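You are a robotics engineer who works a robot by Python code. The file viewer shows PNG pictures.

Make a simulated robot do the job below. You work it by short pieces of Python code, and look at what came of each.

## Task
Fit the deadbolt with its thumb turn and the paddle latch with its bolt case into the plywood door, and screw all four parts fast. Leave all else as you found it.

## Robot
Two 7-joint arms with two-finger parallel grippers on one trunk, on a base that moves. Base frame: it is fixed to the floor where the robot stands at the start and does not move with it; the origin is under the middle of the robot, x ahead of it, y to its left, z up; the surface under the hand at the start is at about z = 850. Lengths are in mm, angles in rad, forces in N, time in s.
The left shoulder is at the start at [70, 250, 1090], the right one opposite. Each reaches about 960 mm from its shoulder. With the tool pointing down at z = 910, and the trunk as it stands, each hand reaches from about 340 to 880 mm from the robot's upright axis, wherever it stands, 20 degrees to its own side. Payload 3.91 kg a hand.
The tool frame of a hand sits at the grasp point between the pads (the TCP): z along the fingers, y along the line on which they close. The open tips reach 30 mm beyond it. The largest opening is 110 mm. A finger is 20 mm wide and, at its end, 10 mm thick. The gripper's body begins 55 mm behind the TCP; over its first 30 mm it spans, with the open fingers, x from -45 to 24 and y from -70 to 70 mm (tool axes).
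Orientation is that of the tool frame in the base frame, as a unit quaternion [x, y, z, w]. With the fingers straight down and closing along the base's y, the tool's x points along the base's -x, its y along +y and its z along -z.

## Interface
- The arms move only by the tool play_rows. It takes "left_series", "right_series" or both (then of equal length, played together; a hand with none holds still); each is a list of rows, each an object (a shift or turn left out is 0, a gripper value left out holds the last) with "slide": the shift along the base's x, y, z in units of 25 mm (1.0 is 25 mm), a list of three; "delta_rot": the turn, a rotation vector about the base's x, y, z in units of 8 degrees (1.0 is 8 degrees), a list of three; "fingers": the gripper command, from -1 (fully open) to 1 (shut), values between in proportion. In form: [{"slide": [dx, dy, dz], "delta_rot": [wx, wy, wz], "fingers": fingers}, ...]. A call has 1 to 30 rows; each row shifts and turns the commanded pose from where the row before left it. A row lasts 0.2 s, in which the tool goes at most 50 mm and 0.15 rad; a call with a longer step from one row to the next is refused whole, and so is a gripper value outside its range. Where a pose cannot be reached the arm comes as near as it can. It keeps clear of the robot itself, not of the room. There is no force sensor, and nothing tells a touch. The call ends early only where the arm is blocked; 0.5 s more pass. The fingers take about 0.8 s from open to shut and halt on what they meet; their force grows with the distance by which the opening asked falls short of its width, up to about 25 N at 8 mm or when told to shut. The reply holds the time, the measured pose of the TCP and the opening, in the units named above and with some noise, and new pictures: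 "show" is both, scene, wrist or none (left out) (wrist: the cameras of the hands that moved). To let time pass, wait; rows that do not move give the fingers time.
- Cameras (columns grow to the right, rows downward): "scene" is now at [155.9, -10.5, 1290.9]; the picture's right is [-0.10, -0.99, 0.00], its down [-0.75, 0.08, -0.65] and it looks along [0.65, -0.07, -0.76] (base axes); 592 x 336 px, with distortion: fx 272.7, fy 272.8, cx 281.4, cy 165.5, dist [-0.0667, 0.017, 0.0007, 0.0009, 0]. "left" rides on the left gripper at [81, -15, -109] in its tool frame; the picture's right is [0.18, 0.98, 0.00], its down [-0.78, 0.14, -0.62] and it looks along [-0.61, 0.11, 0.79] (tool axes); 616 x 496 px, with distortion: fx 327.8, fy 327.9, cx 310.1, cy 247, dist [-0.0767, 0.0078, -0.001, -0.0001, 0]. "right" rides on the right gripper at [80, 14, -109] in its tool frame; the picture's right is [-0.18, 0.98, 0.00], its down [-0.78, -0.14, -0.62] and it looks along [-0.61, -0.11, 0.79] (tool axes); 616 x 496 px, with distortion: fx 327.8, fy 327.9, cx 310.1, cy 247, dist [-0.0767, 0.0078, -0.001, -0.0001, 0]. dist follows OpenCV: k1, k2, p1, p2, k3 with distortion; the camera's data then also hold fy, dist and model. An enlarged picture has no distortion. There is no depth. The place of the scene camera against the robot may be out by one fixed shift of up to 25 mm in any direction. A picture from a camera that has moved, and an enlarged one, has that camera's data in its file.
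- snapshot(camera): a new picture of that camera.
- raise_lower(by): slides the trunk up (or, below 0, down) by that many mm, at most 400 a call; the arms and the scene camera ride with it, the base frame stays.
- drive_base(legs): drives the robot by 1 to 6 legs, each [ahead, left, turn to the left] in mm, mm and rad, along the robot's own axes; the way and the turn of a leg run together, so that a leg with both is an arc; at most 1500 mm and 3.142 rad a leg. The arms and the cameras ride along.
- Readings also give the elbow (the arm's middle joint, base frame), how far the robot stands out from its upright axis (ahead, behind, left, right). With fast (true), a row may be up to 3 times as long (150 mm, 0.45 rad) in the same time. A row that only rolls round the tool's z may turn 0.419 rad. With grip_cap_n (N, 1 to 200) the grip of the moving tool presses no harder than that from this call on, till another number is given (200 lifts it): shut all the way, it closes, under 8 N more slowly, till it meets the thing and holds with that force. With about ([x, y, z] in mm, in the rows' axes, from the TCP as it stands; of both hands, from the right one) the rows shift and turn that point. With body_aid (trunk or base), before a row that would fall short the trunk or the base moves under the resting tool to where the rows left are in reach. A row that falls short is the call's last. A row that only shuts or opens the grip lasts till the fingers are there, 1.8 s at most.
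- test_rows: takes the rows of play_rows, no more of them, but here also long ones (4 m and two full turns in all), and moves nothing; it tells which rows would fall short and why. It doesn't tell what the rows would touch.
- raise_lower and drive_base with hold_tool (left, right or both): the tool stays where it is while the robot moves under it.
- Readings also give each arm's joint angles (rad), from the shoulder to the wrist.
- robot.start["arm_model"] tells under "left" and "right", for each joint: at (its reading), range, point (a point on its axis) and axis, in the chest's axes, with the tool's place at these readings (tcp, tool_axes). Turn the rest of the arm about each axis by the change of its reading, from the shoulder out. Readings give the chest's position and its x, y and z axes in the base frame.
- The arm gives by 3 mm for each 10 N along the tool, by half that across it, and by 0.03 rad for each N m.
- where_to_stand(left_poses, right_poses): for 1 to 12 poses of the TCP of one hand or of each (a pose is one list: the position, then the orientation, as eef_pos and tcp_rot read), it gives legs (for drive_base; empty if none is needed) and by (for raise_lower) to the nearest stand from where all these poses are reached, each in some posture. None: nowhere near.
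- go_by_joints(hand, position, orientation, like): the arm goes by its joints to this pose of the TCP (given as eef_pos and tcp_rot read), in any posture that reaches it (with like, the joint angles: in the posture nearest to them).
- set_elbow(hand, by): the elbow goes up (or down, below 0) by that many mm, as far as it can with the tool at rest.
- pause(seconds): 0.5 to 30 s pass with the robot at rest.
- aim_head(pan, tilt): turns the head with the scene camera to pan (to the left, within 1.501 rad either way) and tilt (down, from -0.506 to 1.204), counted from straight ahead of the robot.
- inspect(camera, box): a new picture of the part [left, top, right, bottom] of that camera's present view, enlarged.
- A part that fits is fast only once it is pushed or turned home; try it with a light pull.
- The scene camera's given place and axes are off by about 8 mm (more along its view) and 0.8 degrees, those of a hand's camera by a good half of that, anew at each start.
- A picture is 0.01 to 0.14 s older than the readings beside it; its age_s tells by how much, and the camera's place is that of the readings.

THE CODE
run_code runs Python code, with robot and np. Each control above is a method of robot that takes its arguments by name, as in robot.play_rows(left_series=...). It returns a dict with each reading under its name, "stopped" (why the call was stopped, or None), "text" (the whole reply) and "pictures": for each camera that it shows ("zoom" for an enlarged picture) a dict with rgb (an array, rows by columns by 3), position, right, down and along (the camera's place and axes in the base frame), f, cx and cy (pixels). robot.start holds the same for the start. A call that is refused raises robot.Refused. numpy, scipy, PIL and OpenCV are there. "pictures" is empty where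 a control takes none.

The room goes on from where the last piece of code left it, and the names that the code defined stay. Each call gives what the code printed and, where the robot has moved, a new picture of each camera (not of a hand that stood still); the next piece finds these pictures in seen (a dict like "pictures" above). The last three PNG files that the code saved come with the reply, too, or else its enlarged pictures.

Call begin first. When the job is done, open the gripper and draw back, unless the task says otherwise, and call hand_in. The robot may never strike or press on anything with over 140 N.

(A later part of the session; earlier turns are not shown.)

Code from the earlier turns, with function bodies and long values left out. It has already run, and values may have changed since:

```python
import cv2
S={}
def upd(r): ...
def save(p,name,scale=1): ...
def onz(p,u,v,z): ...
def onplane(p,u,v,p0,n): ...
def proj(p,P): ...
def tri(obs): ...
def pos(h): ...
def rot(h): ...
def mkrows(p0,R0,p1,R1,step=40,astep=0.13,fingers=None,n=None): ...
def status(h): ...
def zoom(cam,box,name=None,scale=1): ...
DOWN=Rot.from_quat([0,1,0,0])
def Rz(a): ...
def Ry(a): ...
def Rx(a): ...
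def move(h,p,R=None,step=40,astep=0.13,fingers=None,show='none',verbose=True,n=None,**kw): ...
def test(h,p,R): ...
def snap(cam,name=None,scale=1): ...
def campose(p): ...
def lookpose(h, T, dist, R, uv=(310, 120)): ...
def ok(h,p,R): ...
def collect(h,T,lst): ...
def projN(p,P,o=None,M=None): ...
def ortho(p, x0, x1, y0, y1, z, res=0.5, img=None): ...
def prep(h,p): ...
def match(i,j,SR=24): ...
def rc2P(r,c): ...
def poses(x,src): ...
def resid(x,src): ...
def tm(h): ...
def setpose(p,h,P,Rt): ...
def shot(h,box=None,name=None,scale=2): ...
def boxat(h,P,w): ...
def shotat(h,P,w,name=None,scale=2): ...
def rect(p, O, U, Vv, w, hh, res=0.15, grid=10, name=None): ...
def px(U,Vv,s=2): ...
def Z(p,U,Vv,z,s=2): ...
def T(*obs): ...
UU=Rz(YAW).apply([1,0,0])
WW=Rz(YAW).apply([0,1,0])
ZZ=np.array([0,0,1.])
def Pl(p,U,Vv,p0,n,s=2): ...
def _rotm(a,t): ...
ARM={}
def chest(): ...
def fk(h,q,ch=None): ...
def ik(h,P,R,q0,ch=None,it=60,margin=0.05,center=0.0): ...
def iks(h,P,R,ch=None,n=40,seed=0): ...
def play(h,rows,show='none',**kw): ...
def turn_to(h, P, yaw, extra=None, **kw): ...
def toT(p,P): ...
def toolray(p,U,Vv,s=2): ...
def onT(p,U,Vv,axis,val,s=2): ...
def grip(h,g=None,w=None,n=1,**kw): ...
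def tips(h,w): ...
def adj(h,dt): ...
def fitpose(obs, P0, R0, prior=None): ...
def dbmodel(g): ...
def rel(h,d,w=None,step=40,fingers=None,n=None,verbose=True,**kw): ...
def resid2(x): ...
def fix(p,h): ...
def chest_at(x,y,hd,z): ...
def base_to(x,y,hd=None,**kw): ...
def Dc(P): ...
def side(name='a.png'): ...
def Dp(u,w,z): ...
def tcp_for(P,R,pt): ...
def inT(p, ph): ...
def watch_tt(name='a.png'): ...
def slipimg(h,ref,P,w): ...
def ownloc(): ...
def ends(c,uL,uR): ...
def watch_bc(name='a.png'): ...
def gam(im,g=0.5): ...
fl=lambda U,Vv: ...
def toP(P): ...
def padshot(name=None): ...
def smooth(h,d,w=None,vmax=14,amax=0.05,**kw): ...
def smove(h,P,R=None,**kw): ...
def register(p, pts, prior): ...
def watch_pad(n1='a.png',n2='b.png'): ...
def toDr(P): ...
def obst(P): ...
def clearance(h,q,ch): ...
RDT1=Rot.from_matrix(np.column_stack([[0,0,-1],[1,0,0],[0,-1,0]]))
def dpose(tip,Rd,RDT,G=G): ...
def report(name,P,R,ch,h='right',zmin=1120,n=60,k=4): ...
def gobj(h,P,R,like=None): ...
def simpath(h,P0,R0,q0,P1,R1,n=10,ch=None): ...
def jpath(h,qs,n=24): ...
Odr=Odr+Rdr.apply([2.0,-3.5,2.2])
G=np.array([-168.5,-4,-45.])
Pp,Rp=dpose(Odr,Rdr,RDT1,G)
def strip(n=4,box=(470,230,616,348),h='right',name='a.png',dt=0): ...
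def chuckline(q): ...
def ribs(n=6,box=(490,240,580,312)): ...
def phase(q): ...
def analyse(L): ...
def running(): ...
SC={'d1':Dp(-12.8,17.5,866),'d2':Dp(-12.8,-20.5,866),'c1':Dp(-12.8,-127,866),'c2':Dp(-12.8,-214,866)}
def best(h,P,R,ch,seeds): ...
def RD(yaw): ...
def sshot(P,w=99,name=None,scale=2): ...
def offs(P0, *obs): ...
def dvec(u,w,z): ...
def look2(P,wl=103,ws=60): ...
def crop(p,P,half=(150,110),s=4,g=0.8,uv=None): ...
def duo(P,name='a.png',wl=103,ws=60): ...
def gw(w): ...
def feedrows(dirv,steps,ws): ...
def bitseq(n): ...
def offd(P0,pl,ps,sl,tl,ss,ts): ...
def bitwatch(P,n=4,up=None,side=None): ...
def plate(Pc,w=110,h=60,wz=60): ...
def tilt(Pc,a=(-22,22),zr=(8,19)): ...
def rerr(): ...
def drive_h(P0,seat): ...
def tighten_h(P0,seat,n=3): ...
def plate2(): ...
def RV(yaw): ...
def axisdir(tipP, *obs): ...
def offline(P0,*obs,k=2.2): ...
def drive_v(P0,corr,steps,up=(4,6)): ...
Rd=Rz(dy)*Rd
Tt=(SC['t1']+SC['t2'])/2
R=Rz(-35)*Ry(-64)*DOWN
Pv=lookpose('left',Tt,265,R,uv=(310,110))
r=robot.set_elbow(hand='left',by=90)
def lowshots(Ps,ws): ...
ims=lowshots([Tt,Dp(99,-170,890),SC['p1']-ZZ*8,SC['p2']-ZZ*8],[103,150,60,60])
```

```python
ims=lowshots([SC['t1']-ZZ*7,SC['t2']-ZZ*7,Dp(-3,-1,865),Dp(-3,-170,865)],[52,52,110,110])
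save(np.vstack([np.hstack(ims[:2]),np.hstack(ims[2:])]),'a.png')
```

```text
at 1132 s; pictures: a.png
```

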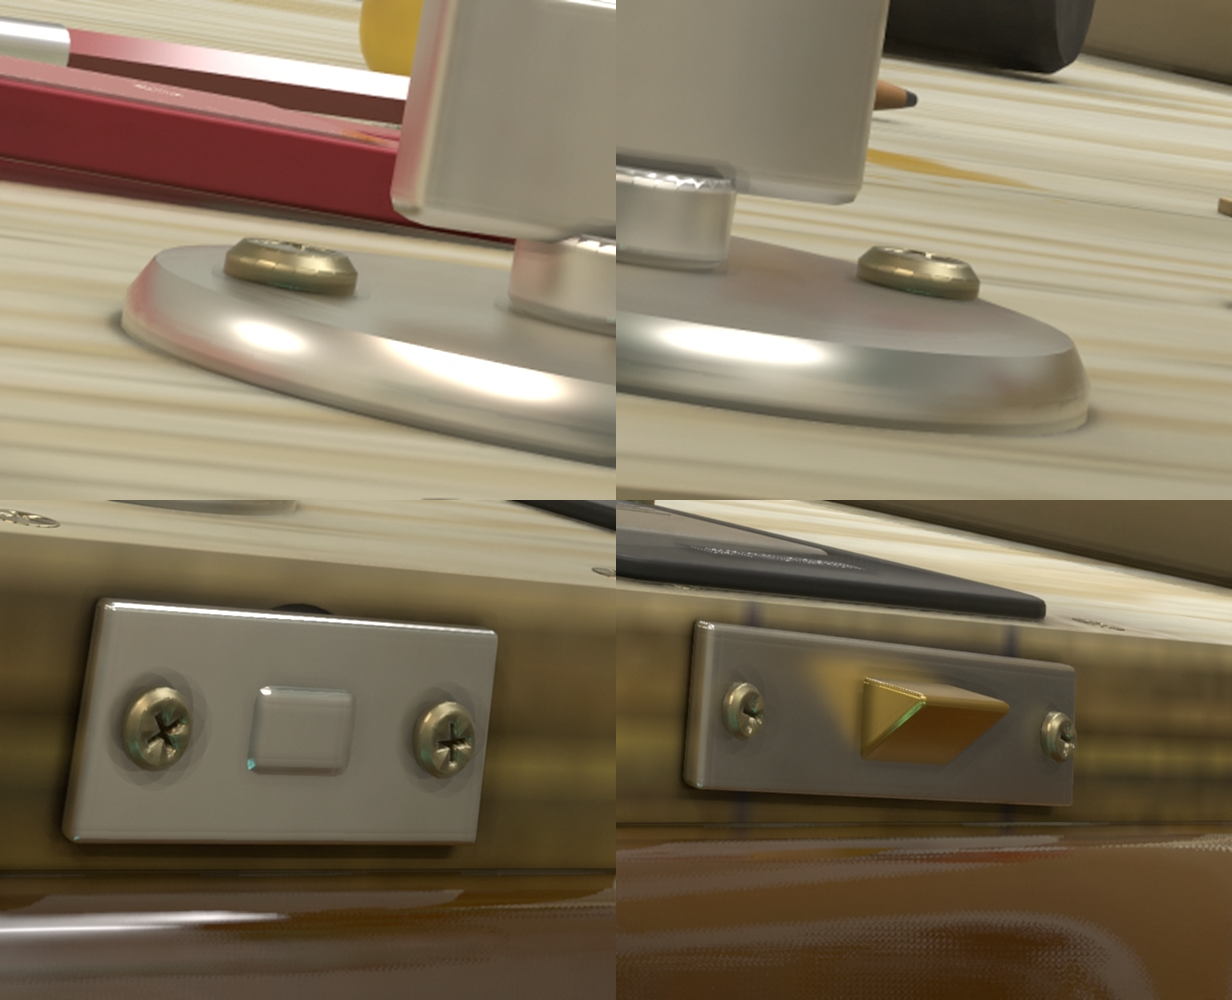

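```python
smove('left',Pv+ZZ*110,R,vmax=18); print(S['left_elbow'])
print((Rd*RDT1.inv()*Ry(90).inv()).as_euler('ZYX',degrees=True))
q=simpath('right',pos('right'),rot('right'),S['right_joint angles'],np.array([465,-985,1160.]),RD(74),ch=chest())
```

```text
left at [ 311.2 -633.9 1075.1] w 110.0
[344.3, -213.3, 1104.9]
[70.04  3.44  1.84]
end q [ 0.72  0.97 -0.65  1.8  -0.06 -0.64  1.15] elbow [  -66. -1029.  1078.] min clear 76 margin 0.69
at 1137 s; pictures: scene, left
```

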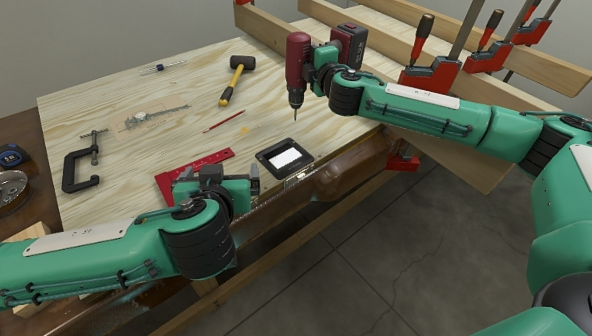

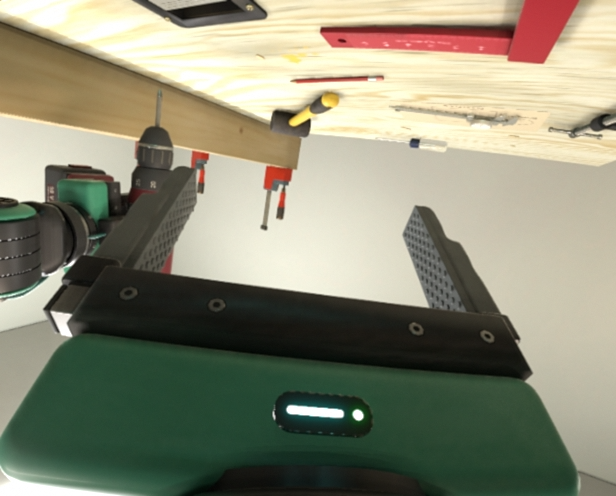

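```python
Rd=RD(78)
smove('right',(480,-1020,1160.),Rd,vmax=12,amax=0.06)
print(S['right_elbow'],running())
ps=sshot(pos('right')-ZZ*50,190)
pl=shotat('left',pos('right')-ZZ*60,260)
save(np.hstack([cv2.resize(gam(ps['rgb'],0.7),(874,496)),gam(pl['rgb'],0.8)[::-1,::-1]]),'a.png')
```

```text
right at [  478.4 -1020.   1159.4] w 44.8
[-71.5, -1033.8, 1088.5] True
Traceback (most recent call last):
  File "code245", line 6, in <module>
    save(np.hstack([cv2.resize(gam(ps['rgb'],0.7),(874,496)),gam(pl['rgb'],0.8)[::-1,::-1]]),'a.png')
         ~~~~~~~~~^^^^^^^^^^^^^^^^^^^^^^^^^^^^^^^^^^^^^^^^^^^^^^^^^^^^^^^^^^^^^^^^^^^^^^^^^^
ValueError: all the input array dimensions except for the concatenation axis must match exactly, but along dimension 0, the array at index 0 has size 496 and the array at index 1 has size 500
at 1149 s; pictures: scene, right, 1974_zoom.png, 1975_zoom.png
```

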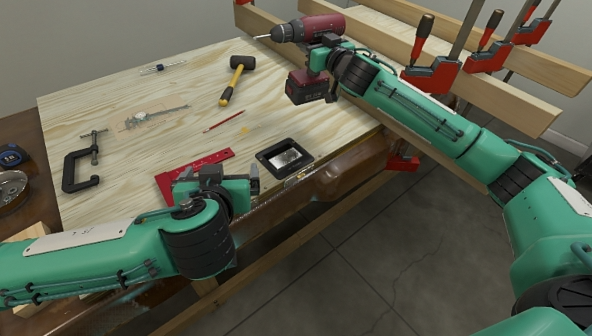

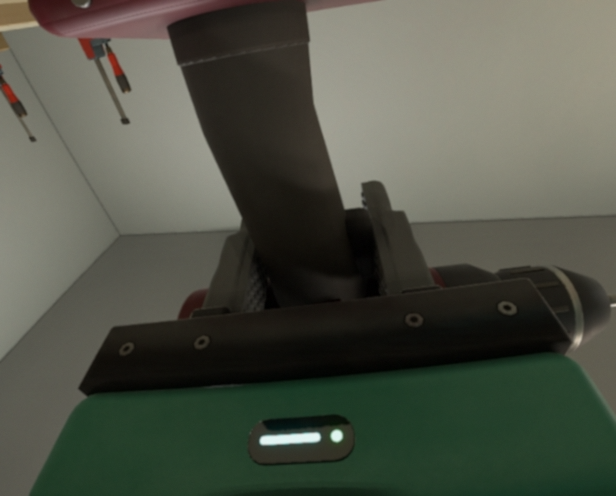

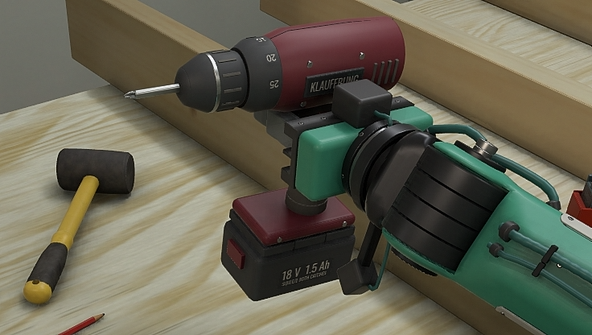

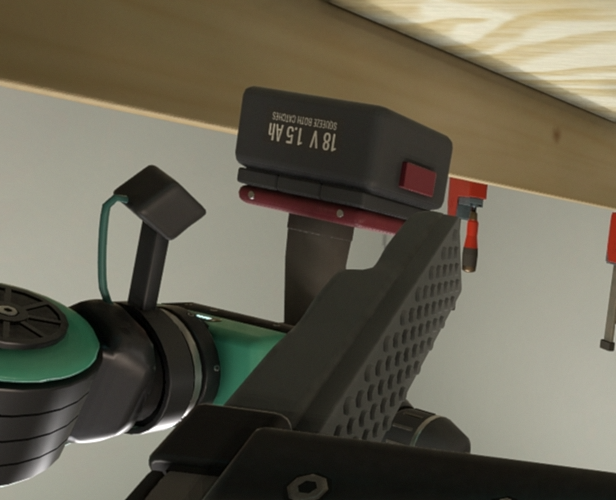

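```python
q=simpath('right',pos('right'),rot('right'),S['right_joint angles'],np.array([560,-1090,1110.]),RD(90),ch=chest())
q=simpath('right',np.array([560,-1090,1110.]),RD(90),q,np.array([576,-1118,1044.]),RD(94),ch=chest())
print(Odr, G, Rp.as_quat(), RD(94).as_quat())
```

```text
end q [ 1.13  0.92 -1.16  1.1   0.31  0.13  1.  ] elbow [    6. -1030.  1142.] min clear 66 margin 0.88
end q [ 1.14  0.79 -1.25  0.75  0.27  0.43  1.04] elbow [   49. -1003.  1127.] min clear 35 margin 0.72
[ 559.63 -950.09 1088.34] [-168.5   -4.   -45. ] [-0.03  0.71  0.03  0.71] [-0.02  0.71  0.02  0.71]
at 1149 s; pictures: none, as the robot has not moved
```

```python
Rd=RD(90)
smove('right',(540,-1075,1130.),Rd,vmax=12,amax=0.05)
smove('right',(550,-1090,1085.),Rd,vmax=10,amax=0.05)
print(S['right_elbow'],S['chest position'])
def two(a,b,name='a.png'):
    H=500
    ims=[cv2.resize(x,(int(x.shape[1]*H/x.shape[0]),H),interpolation=cv2.INTER_CUBIC) for x in (a,b)]
    save(np.hstack(ims),name)
def drillview():
    ps=sshot(pos('right')-ZZ*50+np.array([0,40,0]),170)
    pl=shotat('left',pos('right')-ZZ*80,200)
    two(gam(ps['rgb'],0.7),gam(pl['rgb'],0.8)[::-1,::-1]); return ps,pl
ps,pl=drillview()
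```

```text
right at [  541.6 -1074.4  1130.6] w 44.8
right at [  550.6 -1090.9  1083.9] w 44.8
[-10.3, -1025.9, 1127.1] [-152.1, -417.5, 1246.0]
at 1157 s; pictures: scene, right, a.png
```

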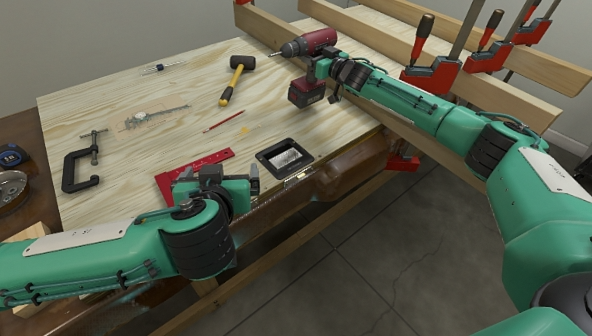

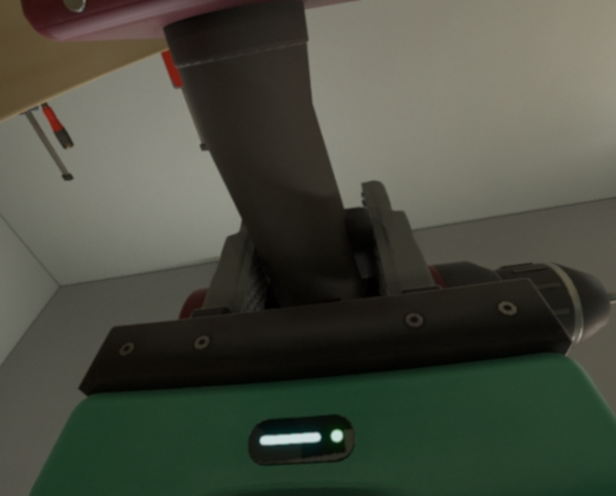

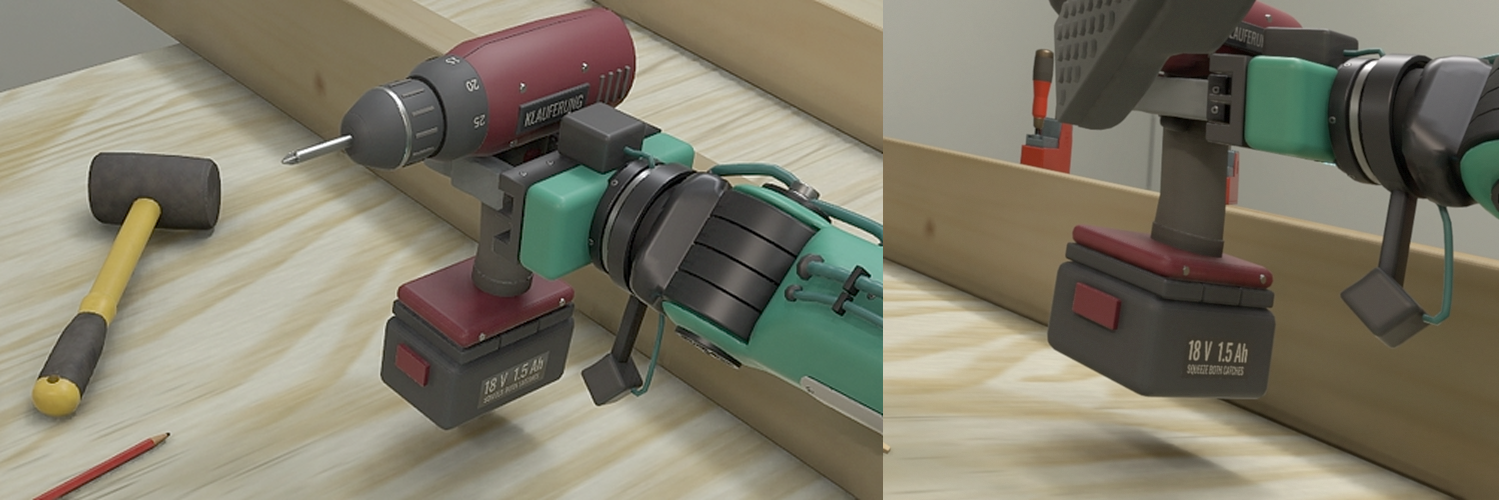

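```python
smove('right',(550,-1090,1072.),Rd,vmax=8,amax=0.05)
grip('right',w=50.5,n=3); print(running())
grip('right',w=55,n=4); print(running())
ps,pl=drillview()
```

```text
right at [  548.5 -1088.4  1073.1] w 44.8
right width 52.6
False
right width 55.6
False
at 1163 s; pictures: scene, right, a.png
```

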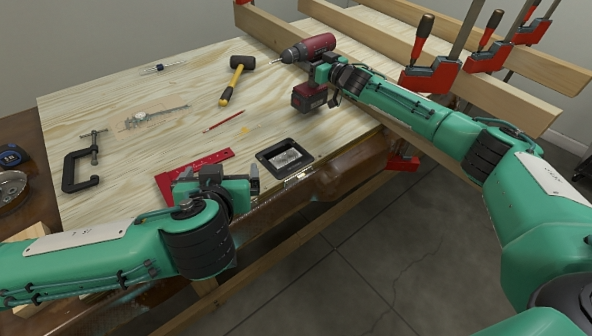

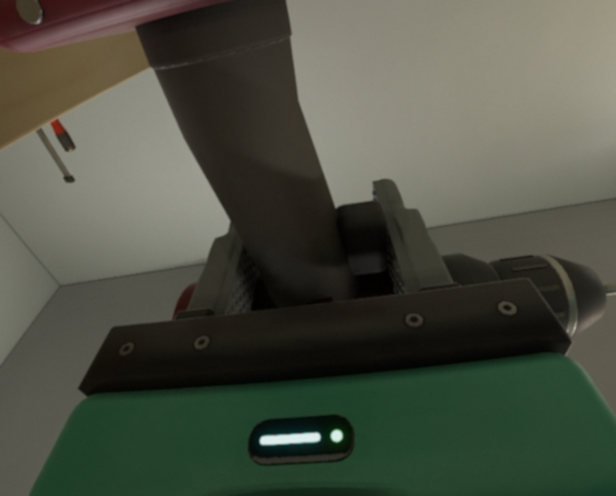

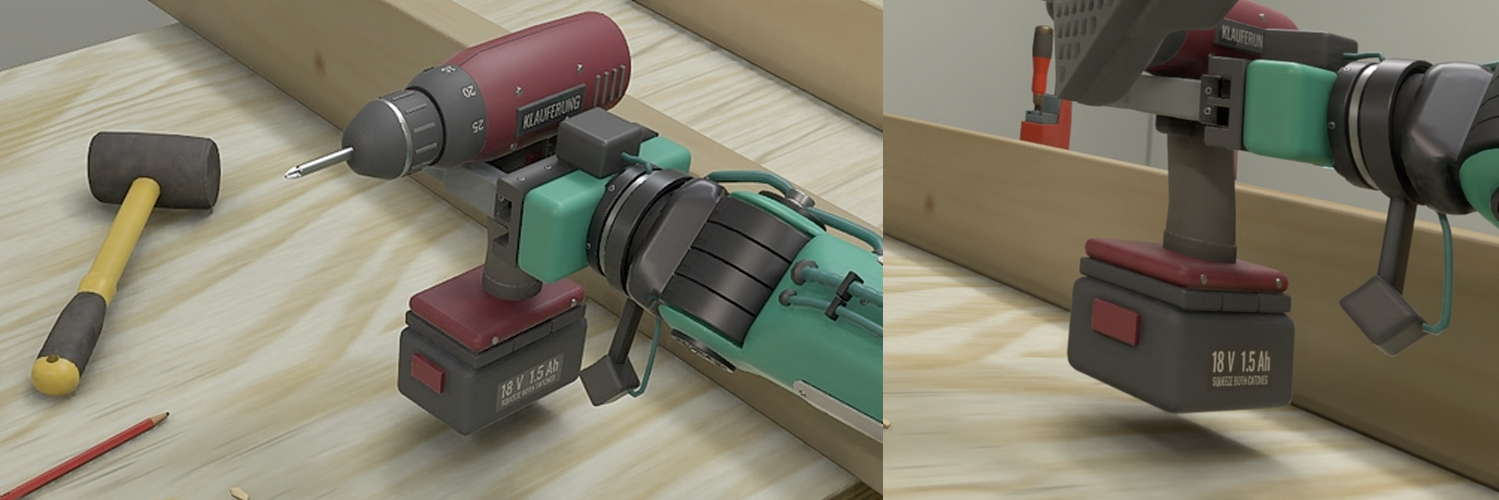

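```python
grip('right',w=52,n=2); print(running())
Tk=Dp(60,-1.5,912)
RT=Rz(-92)*DOWN
q=simpath('left',pos('left'),rot('left'),S['left_joint angles'],Tk+ZZ*80,RT,ch=chest())
q=simpath('left',Tk+ZZ*80,RT,q,Tk+ZZ*15,RT,ch=chest())
RT2=Rz(-92)*Ry(-20)*DOWN
q=simpath('left',pos('left'),rot('left'),S['left_joint angles'],Tk+ZZ*80,RT2,ch=chest())
q=simpath('left',Tk+ZZ*80,RT2,q,Tk+ZZ*15,RT2,ch=chest())
```

```text
right width 52.9
False
end q [ 1.45 -0.1  -1.56  1.07  1.45 -1.53 -0.19] elbow [ 339. -345. 1199.] min clear 106 margin 0.30
end q [ 1.37 -0.12 -1.61  1.02  1.4  -1.45 -0.21] elbow [ 331. -350. 1165.] min clear 41 margin 0.28
end q [ 1.43  0.08 -1.57  1.3   1.49 -1.18 -0.15] elbow [ 360. -277. 1191.] min clear 102 margin 0.42
end q [ 1.35  0.06 -1.62  1.24  1.44 -1.1  -0.18] elbow [ 352. -282. 1157.] min clear 37 margin 0.46
at 1164 s; pictures: scene, right
```

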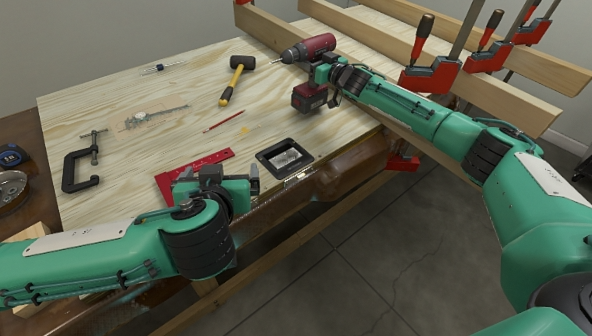

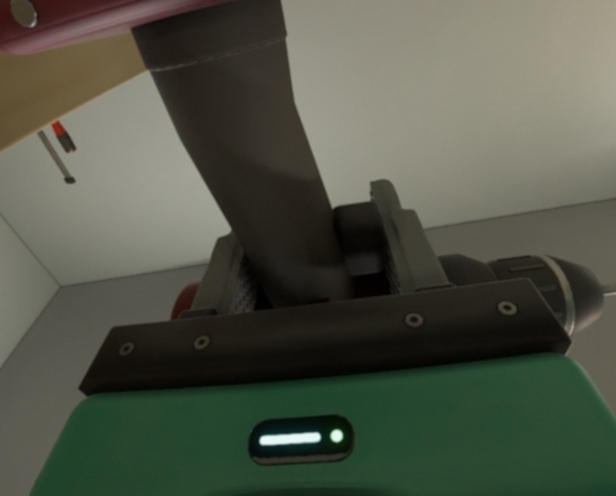

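```python
smove('left',Tk+ZZ*120,RT,vmax=18,amax=0.08)
grip('left',w=44,n=2)
smove('left',Tk+ZZ*62,RT,vmax=12)
pl=shotat('left',Tk-ZZ*10,220); ps=sshot(Tk-ZZ*5,80)
two(gam(pl['rgb'],0.9),gam(ps['rgb'],0.8))
print(S['left_elbow'],pos('right'),S['right_width'])
```

```text
left at [ 413.3 -707.2 1032.3] w 110.0
left width 44.3
left at [ 413.9 -707.   974.4] w 44.3
[337.8, -337.3, 1182.2] [  548.8 -1089.1  1071.4] 52.9
at 1174 s; pictures: scene, right, left, a.png
```

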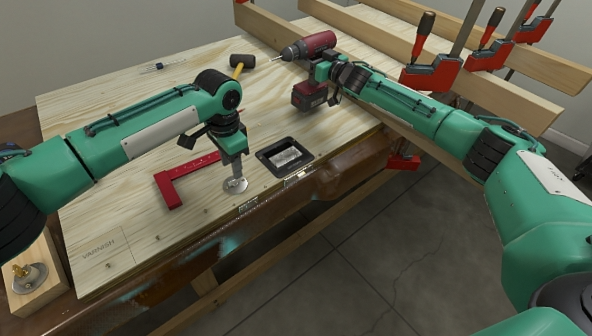

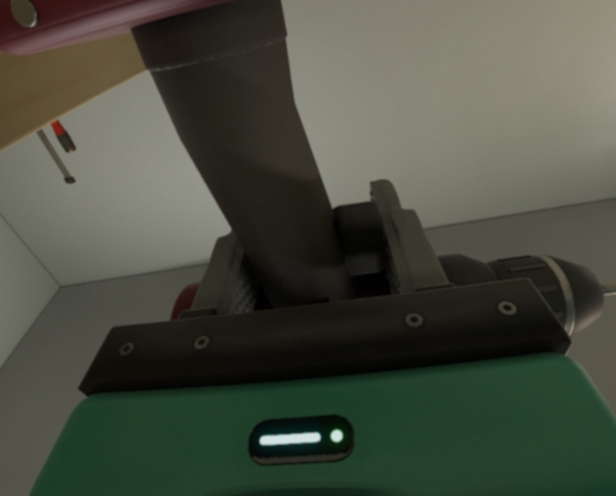

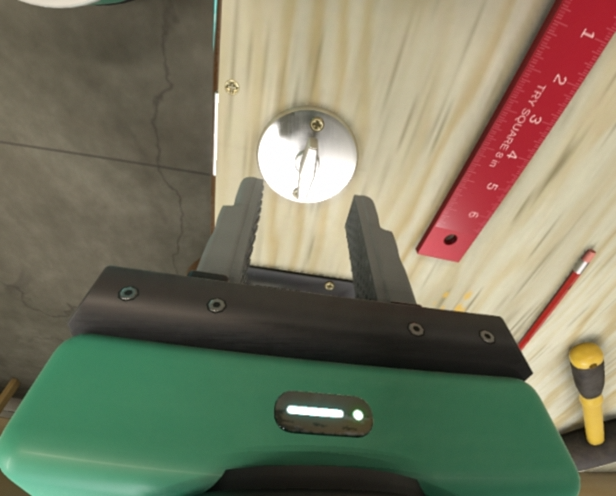

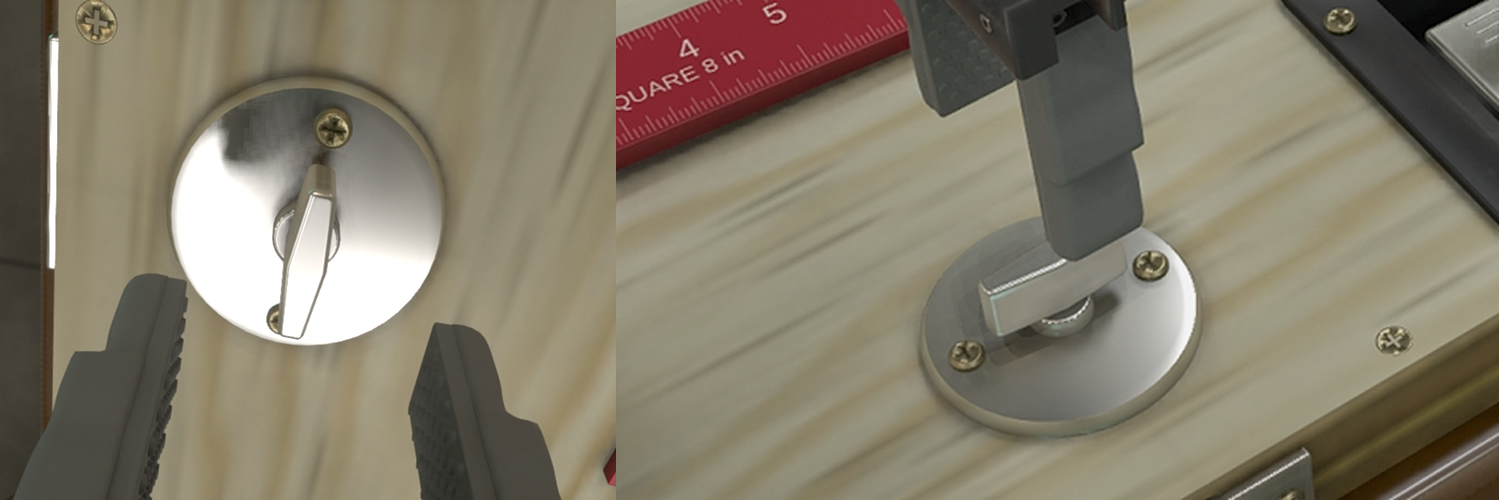

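```python
a=Dc(Z(pl,333,130,892)); b=Dc(Z(pl,283,318,892)); print(a,b,(a+b)/2,np.degrees(np.arctan2(a[0]-b[0],a[1]-b[1])))
a=Dc(Z(pl,323,197,912)); b=Dc(Z(pl,292,336,912)); print(a,b,(a+b)/2,np.degrees(np.arctan2(a[0]-b[0],a[1]-b[1])))
a=Dc(Z(pl,58,0,884.5)); b=Dc(Z(pl,55,400,884.5)); print(a,b,np.degrees(np.arctan2(a[0]-b[0],a[1]-b[1])))
print(Dc(pos('left')))
```

```text
[ 24.71  29.68 892.  ] [ 21.08   9.18 892.  ] [ 22.9   19.43 892.  ] 10.053998003213861
[ 26.41  29.1  912.  ] [ 24.54  15.22 912.  ] [ 25.48  22.16 912.  ] 7.654983525825844
[ -4.91  34.78 884.5 ] [ -5.41  -8.5  884.5 ] 0.6606686641663995
[ 59.67  -0.74 974.4 ]
at 1174 s; pictures: none, as the robot has not moved
```

```python
a=Dc(Z(pl,333,130,892,1)); b=Dc(Z(pl,283,318,892,1)); print(a,b,(a+b)/2,np.degrees(np.arctan2(a[0]-b[0],a[1]-b[1])))
a=Dc(Z(pl,323,197,912,1)); b=Dc(Z(pl,292,336,912,1)); print(a,b,(a+b)/2,np.degrees(np.arctan2(a[0]-b[0],a[1]-b[1])))
a=Dc(Z(pl,58,0,884.5,1)); b=Dc(Z(pl,55,400,884.5,1)); print(a,b,np.degrees(np.arctan2(a[0]-b[0],a[1]-b[1])))
rect(pl,Dp(50,0,891),UU,WW,130,100,res=0.15,grid=10,name='a.png');
```

```text
[ 61.14  23.3  892.  ] [ 58.34 -23.76 892.  ] [ 59.74  -0.23 892.  ] 3.4022604344113625
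[ 60.23  16.08 912.  ] [ 59.75 -16.84 912.  ] [ 59.99  -0.38 912.  ] 0.8428426452772108
[  0.99  35.87 884.5 ] [  1.8  -64.85 884.5 ] -0.46270795189718544
at 1174 s; pictures: a.png
```

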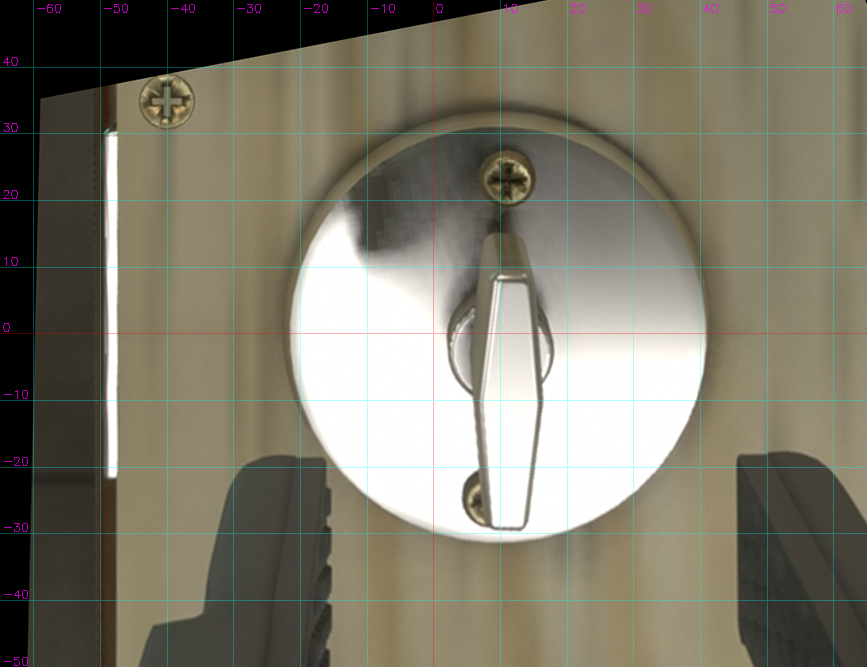

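```python
smove('left',Dp(59.9,-0.4,930),RT,vmax=8)
print(Dc(pos('left')))
pl=shotat('left',Tk-ZZ*10,240); ps=sshot(Tk-ZZ*12,60)
two(gam(pl['rgb'],0.9),gam(ps['rgb'],0.8))
```

```text
left at [ 412.9 -707.5  929. ] w 44.3
[ 58.69  -1.28 929.  ]
at 1177 s; pictures: scene, left, a.png
```

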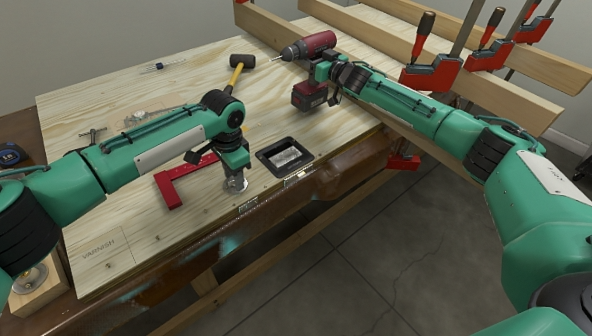

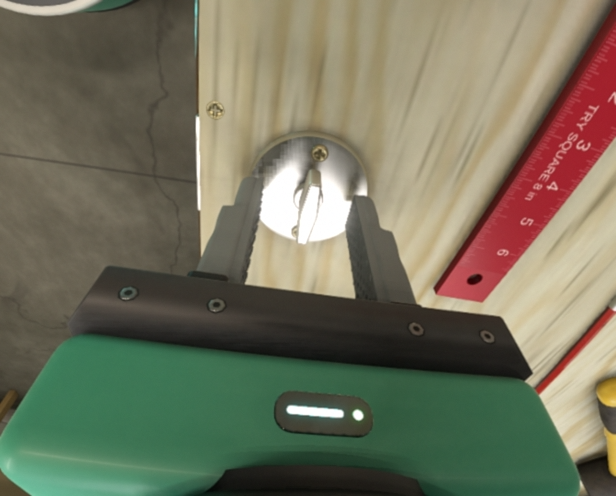

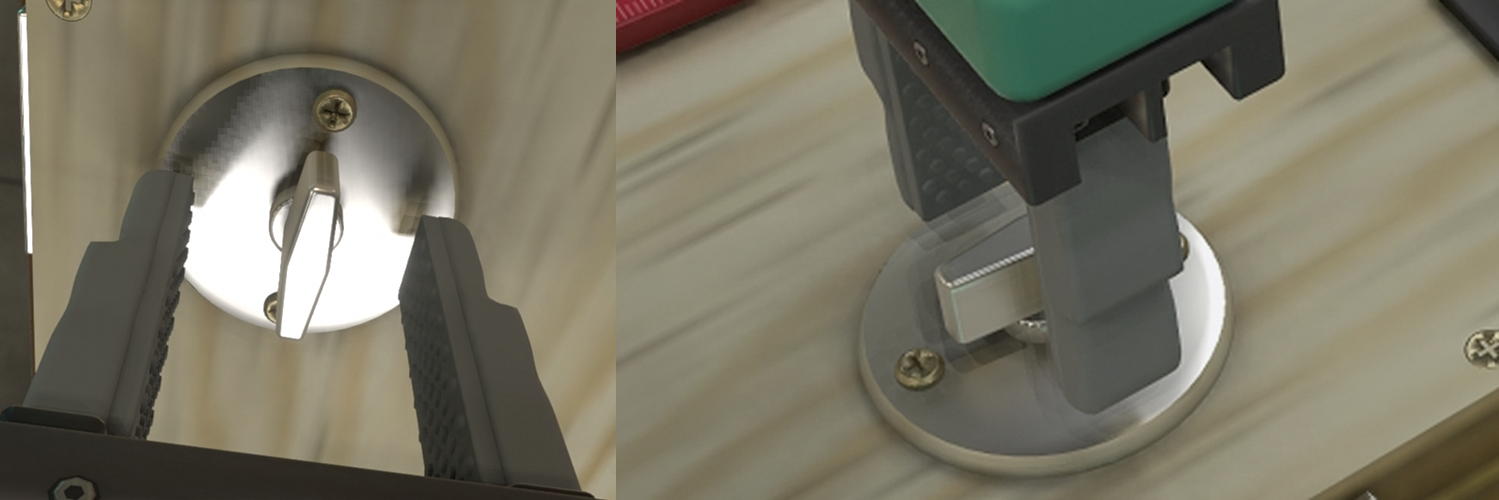

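```python
play('left',[{'slide':list(dvec(0.8,0.5,0)/25)},{'slide':[0,0,0]}]); print(Dc(pos('left')))
grip('left',w=16,n=2)
grip('left',1,n=2,grip_cap_n=12)
print(Dc(pos('left')))
def tview():
    ps=sshot(Dp(50,0,890),55); pl=shotat('left',Dp(50,0,890),240)
    return pl,ps
pl0,ps0=tview()
play('left',[{'slide':list(dvec(0,0,1.5)/25)}]*2+[{'slide':[0,0,0]}]); print(Dc(pos('left')),S['left_width'])
pl1,ps1=tview()
f=lambda pl,ps: np.hstack([gam(pl['rgb'],0.9),cv2.resize(gam(ps['rgb'],0.8),(881,pl['rgb'].shape[0]))])
save(np.vstack([f(pl0,ps0),f(pl1,ps1)]),'a.png')
```

```text
[ 58.93   0.23 929.6 ]
left width 16.1
left width 8.5
[ 59.92   0.67 931.2 ]
[ 59.82   0.67 931.3 ] 8.5
at 1180 s; pictures: scene, right, left, a.png
```

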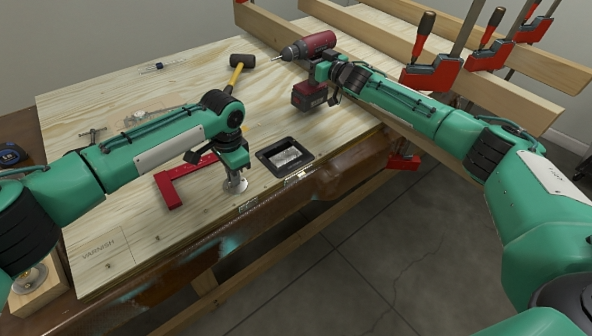

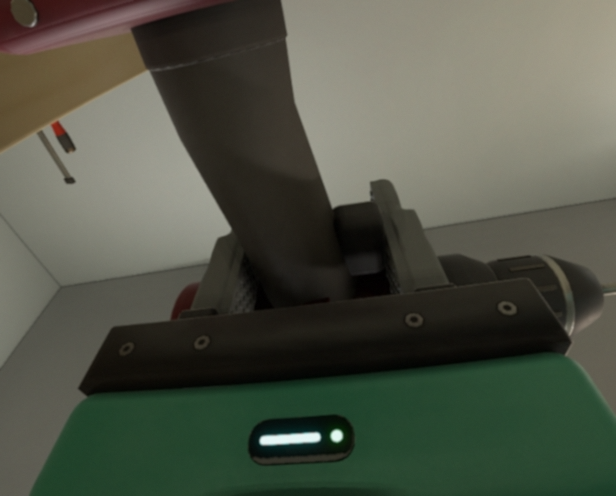

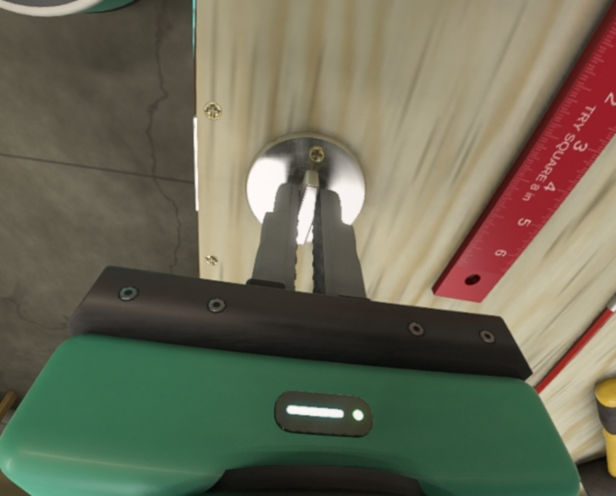

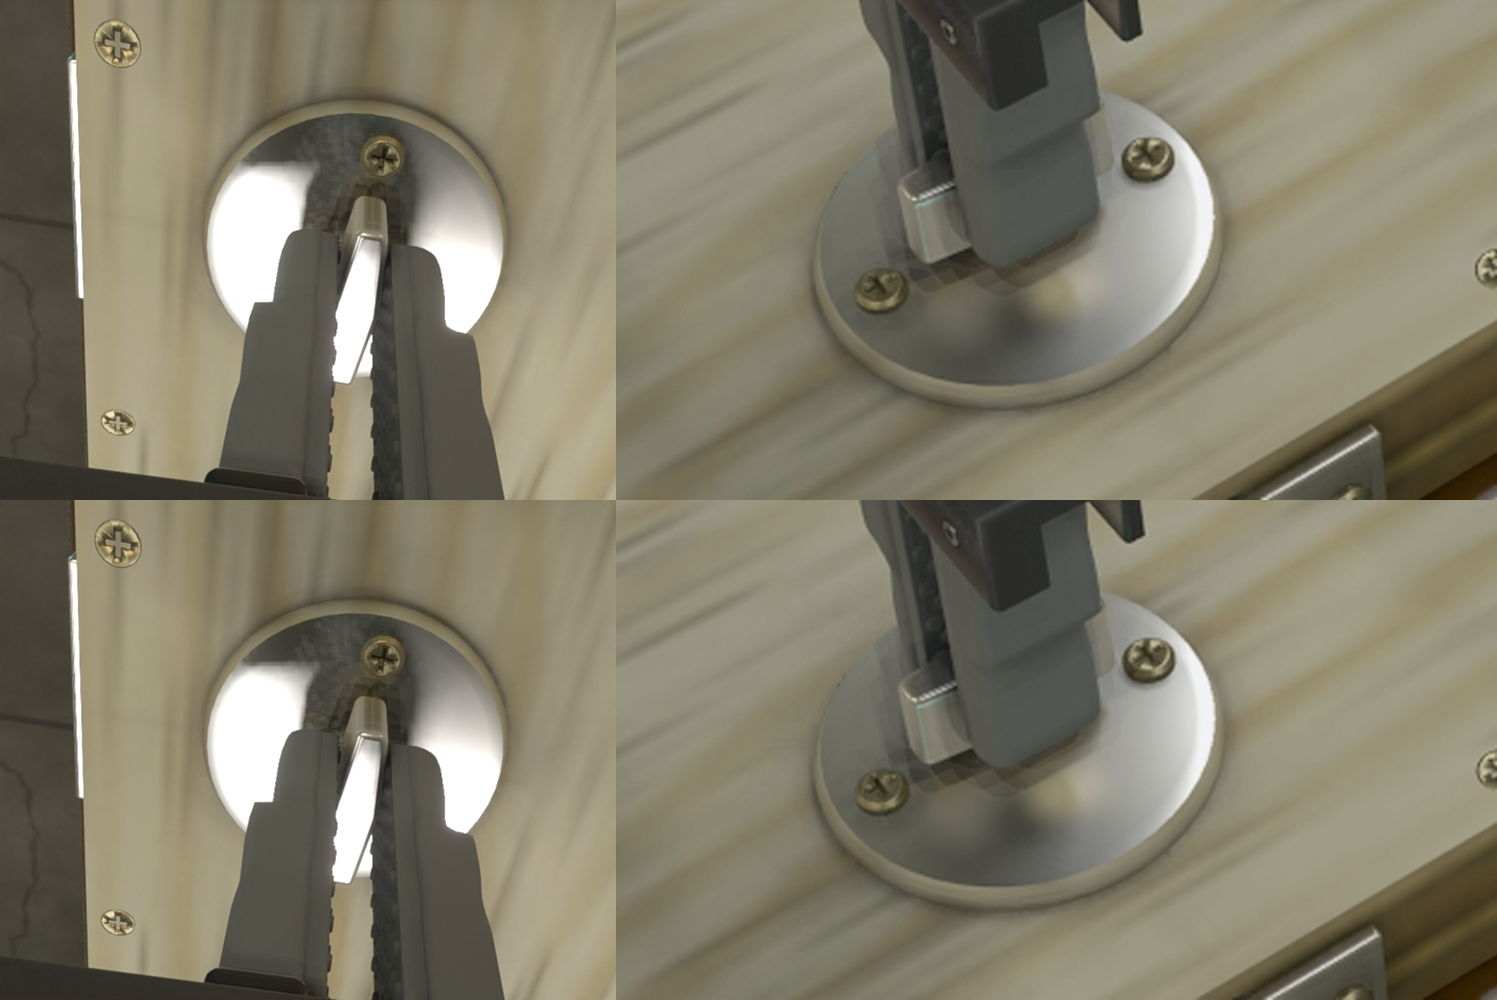

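```python
play('left',[{'slide':list(dvec(0,0,1.25)/25)}]*2+[{'slide':[0,0,0]}]); print(Dc(pos('left')),S['left_width'],np.degrees((rot('left')*RT.inv()).as_rotvec()).round(2))
pl2,ps2=tview()
play('left',[{'slide':list(dvec(0,0,-2.5)/25)}]*2+[{'slide':[0,0,0]}]); print(Dc(pos('left')),S['left_width'],np.degrees((rot('left')*RT.inv()).as_rotvec()).round(2))
pl3,ps3=tview()
save(np.vstack([f(pl2,ps2),f(pl3,ps3)]),'a.png')
```

```text
[ 59.92   0.57 931.4 ] 8.5 [ 0.49 -0.01 -0.43]
[ 59.81   0.77 931.2 ] 8.5 [ 0.24 -0.09 -0.43]
at 1182 s; pictures: scene, a.png
```

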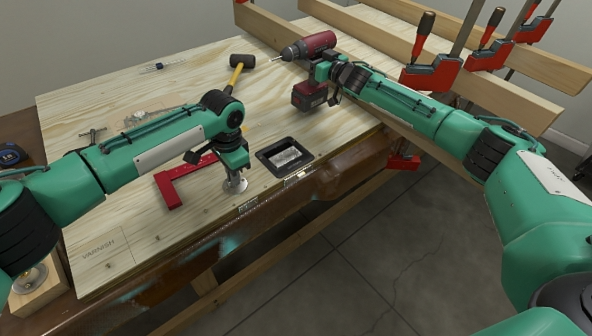

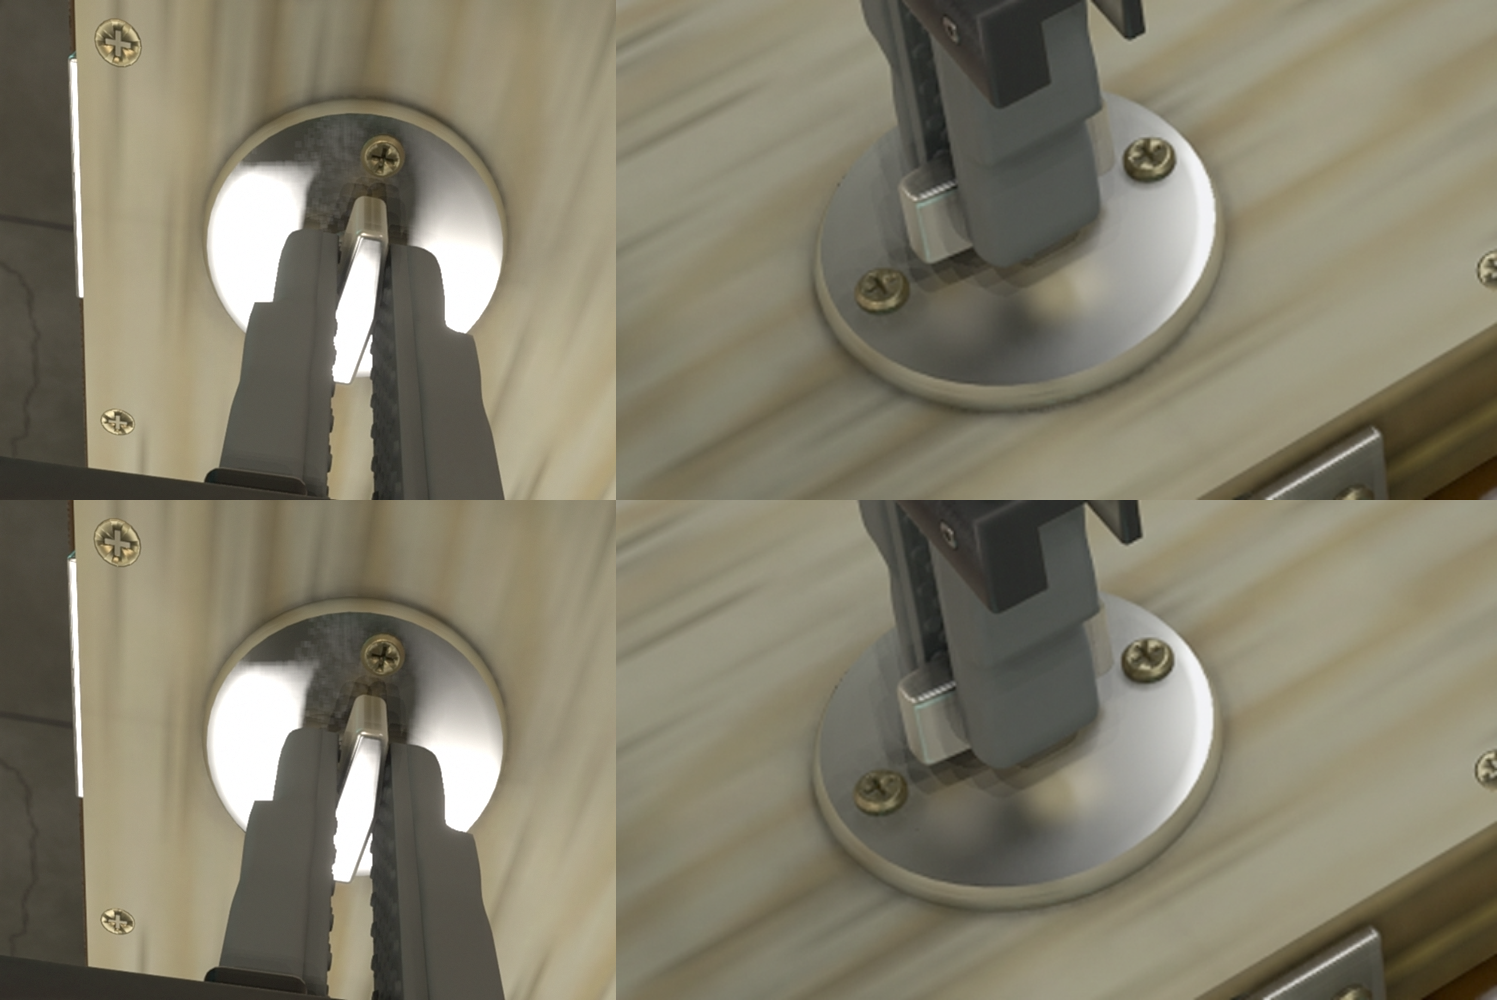

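```python
grip('left',w=40,n=3)
smove('left',Tk+ZZ*110,RT,vmax=12)
print(ARM['left']['lo'],ARM['left']['hi'])
for nm,w in (('dead',-1),('case',-170)):
  for pit in (-90,-80,-45,-30,0):
    R=Rz(-2.1)*Ry(pit)*DOWN
    P=Dp(0,w,866)-R.apply([0,0,31])
    print(nm,pit,P.round()); simpath('left',pos('left'),rot('left'),S['left_joint angles'],P,R,ch=chest())
```

```text
left width 39.8
left at [ 412.7 -706.  1022.1] w 39.8
[-1.15 -0.4  -2.57  0.03 -2.86 -2.01 -3.  ] [2.97 2.57 2.57 2.51 2.86 2.01 3.  ]
dead -90 [ 323. -704.  866.]
end q [ 0.91 -0.22 -1.92  1.24 -0.47 -1.88  1.93] elbow [ 240. -368. 1000.] min clear -4 margin 0.13
dead -80 [ 324. -704.  871.]
end q [ 0.97 -0.2  -1.89  1.34 -0.27 -1.86  1.93] elbow [ 256. -365. 1018.] min clear 1 margin 0.15
dead -45 [ 332. -704.  888.]
end q [ 1.15 -0.13 -1.72  1.48  0.41 -1.69  1.88] elbow [ 304. -348. 1078.] min clear 3 margin 0.27
dead -30 [ 339. -704.  893.]
end q [ 1.2  -0.1  -1.65  1.44  0.7  -1.6   1.8 ] elbow [ 316. -340. 1097.] min clear 4 margin 0.30
dead 0 [ 354. -705.  897.]
end q [ 1.24 -0.09 -1.52  1.2   1.23 -1.52  1.5 ] elbow [ 323. -337. 1111.] min clear 11 margin 0.31
case -90 [ 317. -873.  866.]
IK fail at 0.8
end q [ 0.68 -0.35 -1.33  1.03 -0.76 -1.4   1.26] elbow [ 165. -400.  958.] min clear -36 margin 0.05
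case -80 [ 317. -873.  871.]
IK fail at 0.8
end q [ 0.75 -0.35 -1.34  1.06 -0.54 -1.47  1.23] elbow [ 182. -404.  974.] min clear -30 margin 0.05
case -45 [ 326. -873.  888.]
IK fail at 0.8
end q [ 0.95 -0.35 -1.26  1.04  0.15 -1.61  1.21] elbow [ 230. -416. 1031.] min clear 1 margin 0.05
case -30 [ 332. -873.  893.]
IK fail at 0.7000000000000001
end q [ 1.26 -0.35 -1.53  0.99  0.86 -1.43  1.11] elbow [ 276. -429. 1129.] min clear 40 margin 0.05
case 0 [ 348. -874.  897.]
IK fail at 0.6000000000000001
end q [ 1.46 -0.35 -1.75  0.72  1.59 -1.41  0.76] elbow [ 290. -432. 1196.] min clear 57 margin 0.05
at 1186 s; pictures: scene, left
```

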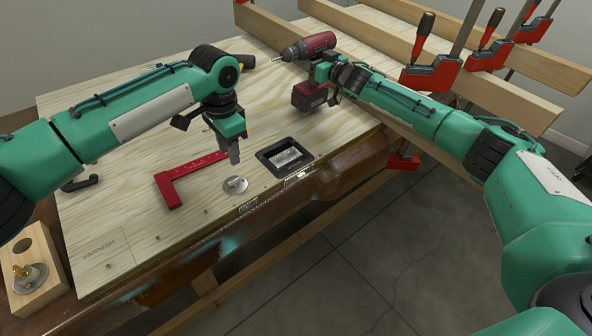

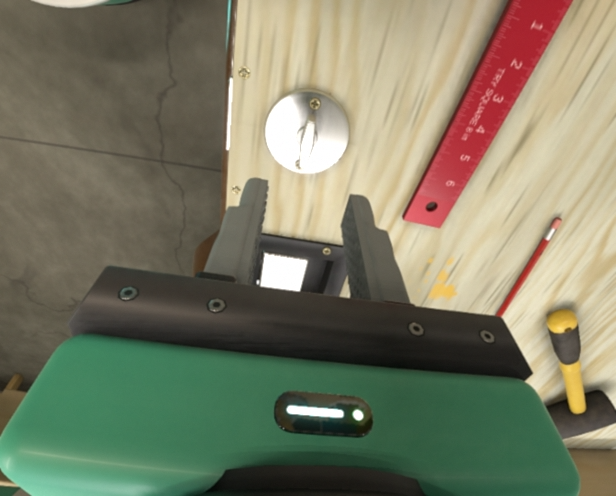

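```python
RE=Rz(-2.1)*DOWN
grip('left',w=78,n=2)
smove('left',Dp(-22,-1,1000),RE,vmax=14,amax=0.09); print(S['left_elbow'],S['left_joint angles'])
smove('left',Dp(-22,-1,935),RE,vmax=12); print(Dc(pos('left')),S['left_elbow'])
pl=shotat('left',Dp(-3,-1,868),300); ps=sshot(Dp(-3,-1,880),80)
two(gam(pl['rgb'],0.8),gam(ps['rgb'],0.8))
```

```text
left width 77.7
left at [ 331.5 -704.5  998.6] w 77.7
[338.3, -328.6, 1164.2] [1.372, -0.073, -1.45, 1.36, 1.339, -1.656, 1.618]
left at [ 332.3 -704.4  935. ] w 77.7
[-21.97  -1.23 935.  ] [329.1, -330.7, 1135.9]
at 1197 s; pictures: scene, left, a.png
```

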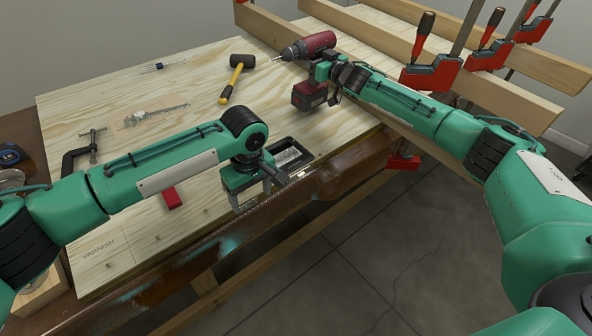

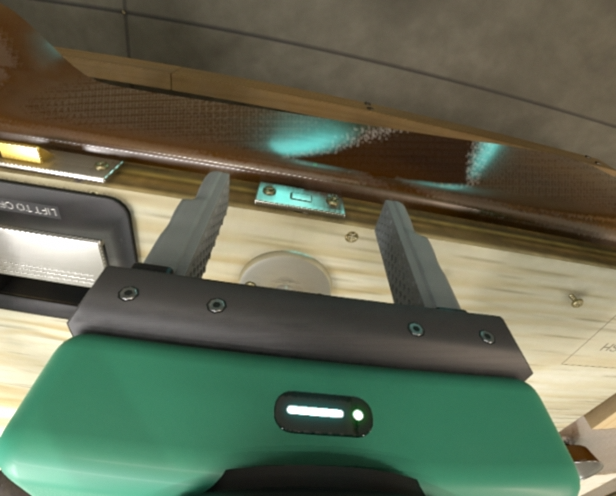

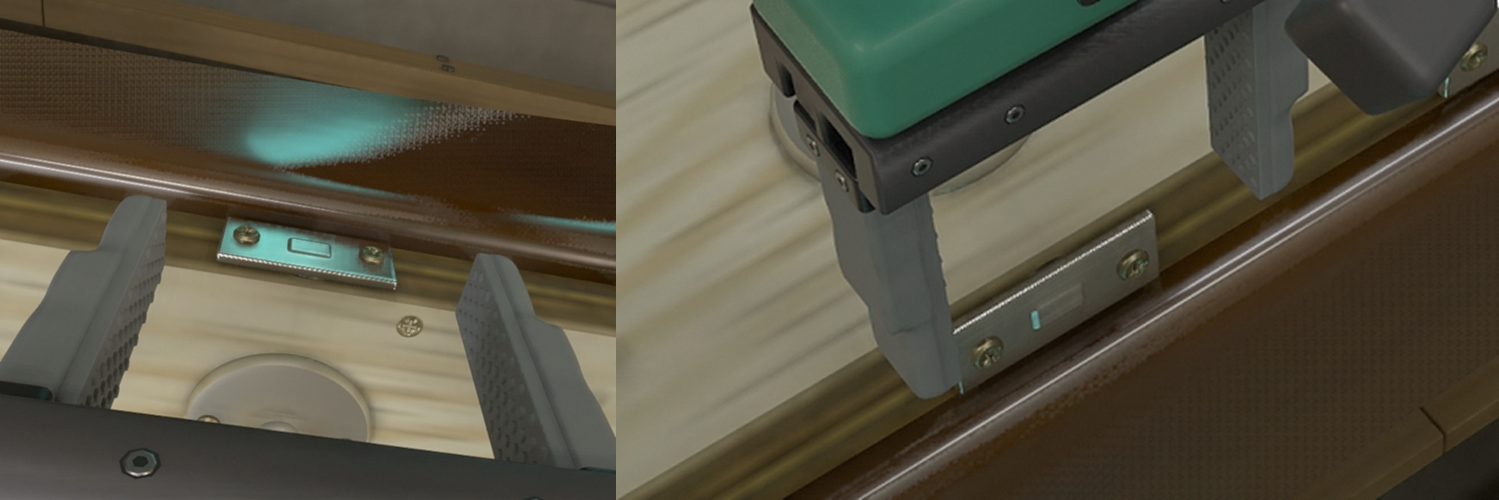

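```python
smove('left',Dp(-19,-1,889),RE,vmax=10); print(Dc(pos('left')),S['left_elbow'])
smove('left',Dp(-13,-1,889),RE,vmax=3); print(Dc(pos('left')),np.degrees((rot('left')*RE.inv()).as_rotvec()).round(2))
def eview(name='a.png'):
    pl=shotat('left',Dp(-3,-1,868),260); ps=sshot(Dp(-3,-1,868),55)
    if name: two(gam(pl['rgb'],0.7),gam(ps['rgb'],0.7),name)
    return pl,ps
pl,ps=eview()
```

```text
left at [ 335.9 -704.   888.5] w 77.7
[-18.39  -0.7  888.5 ] [328.5, -331.5, 1110.5]
left at [ 339.7 -705.5  889.8] w 77.7
[-14.53  -2.05 889.8 ] [ 0.    0.   -0.08]
at 1200 s; pictures: scene, left, a.png
```

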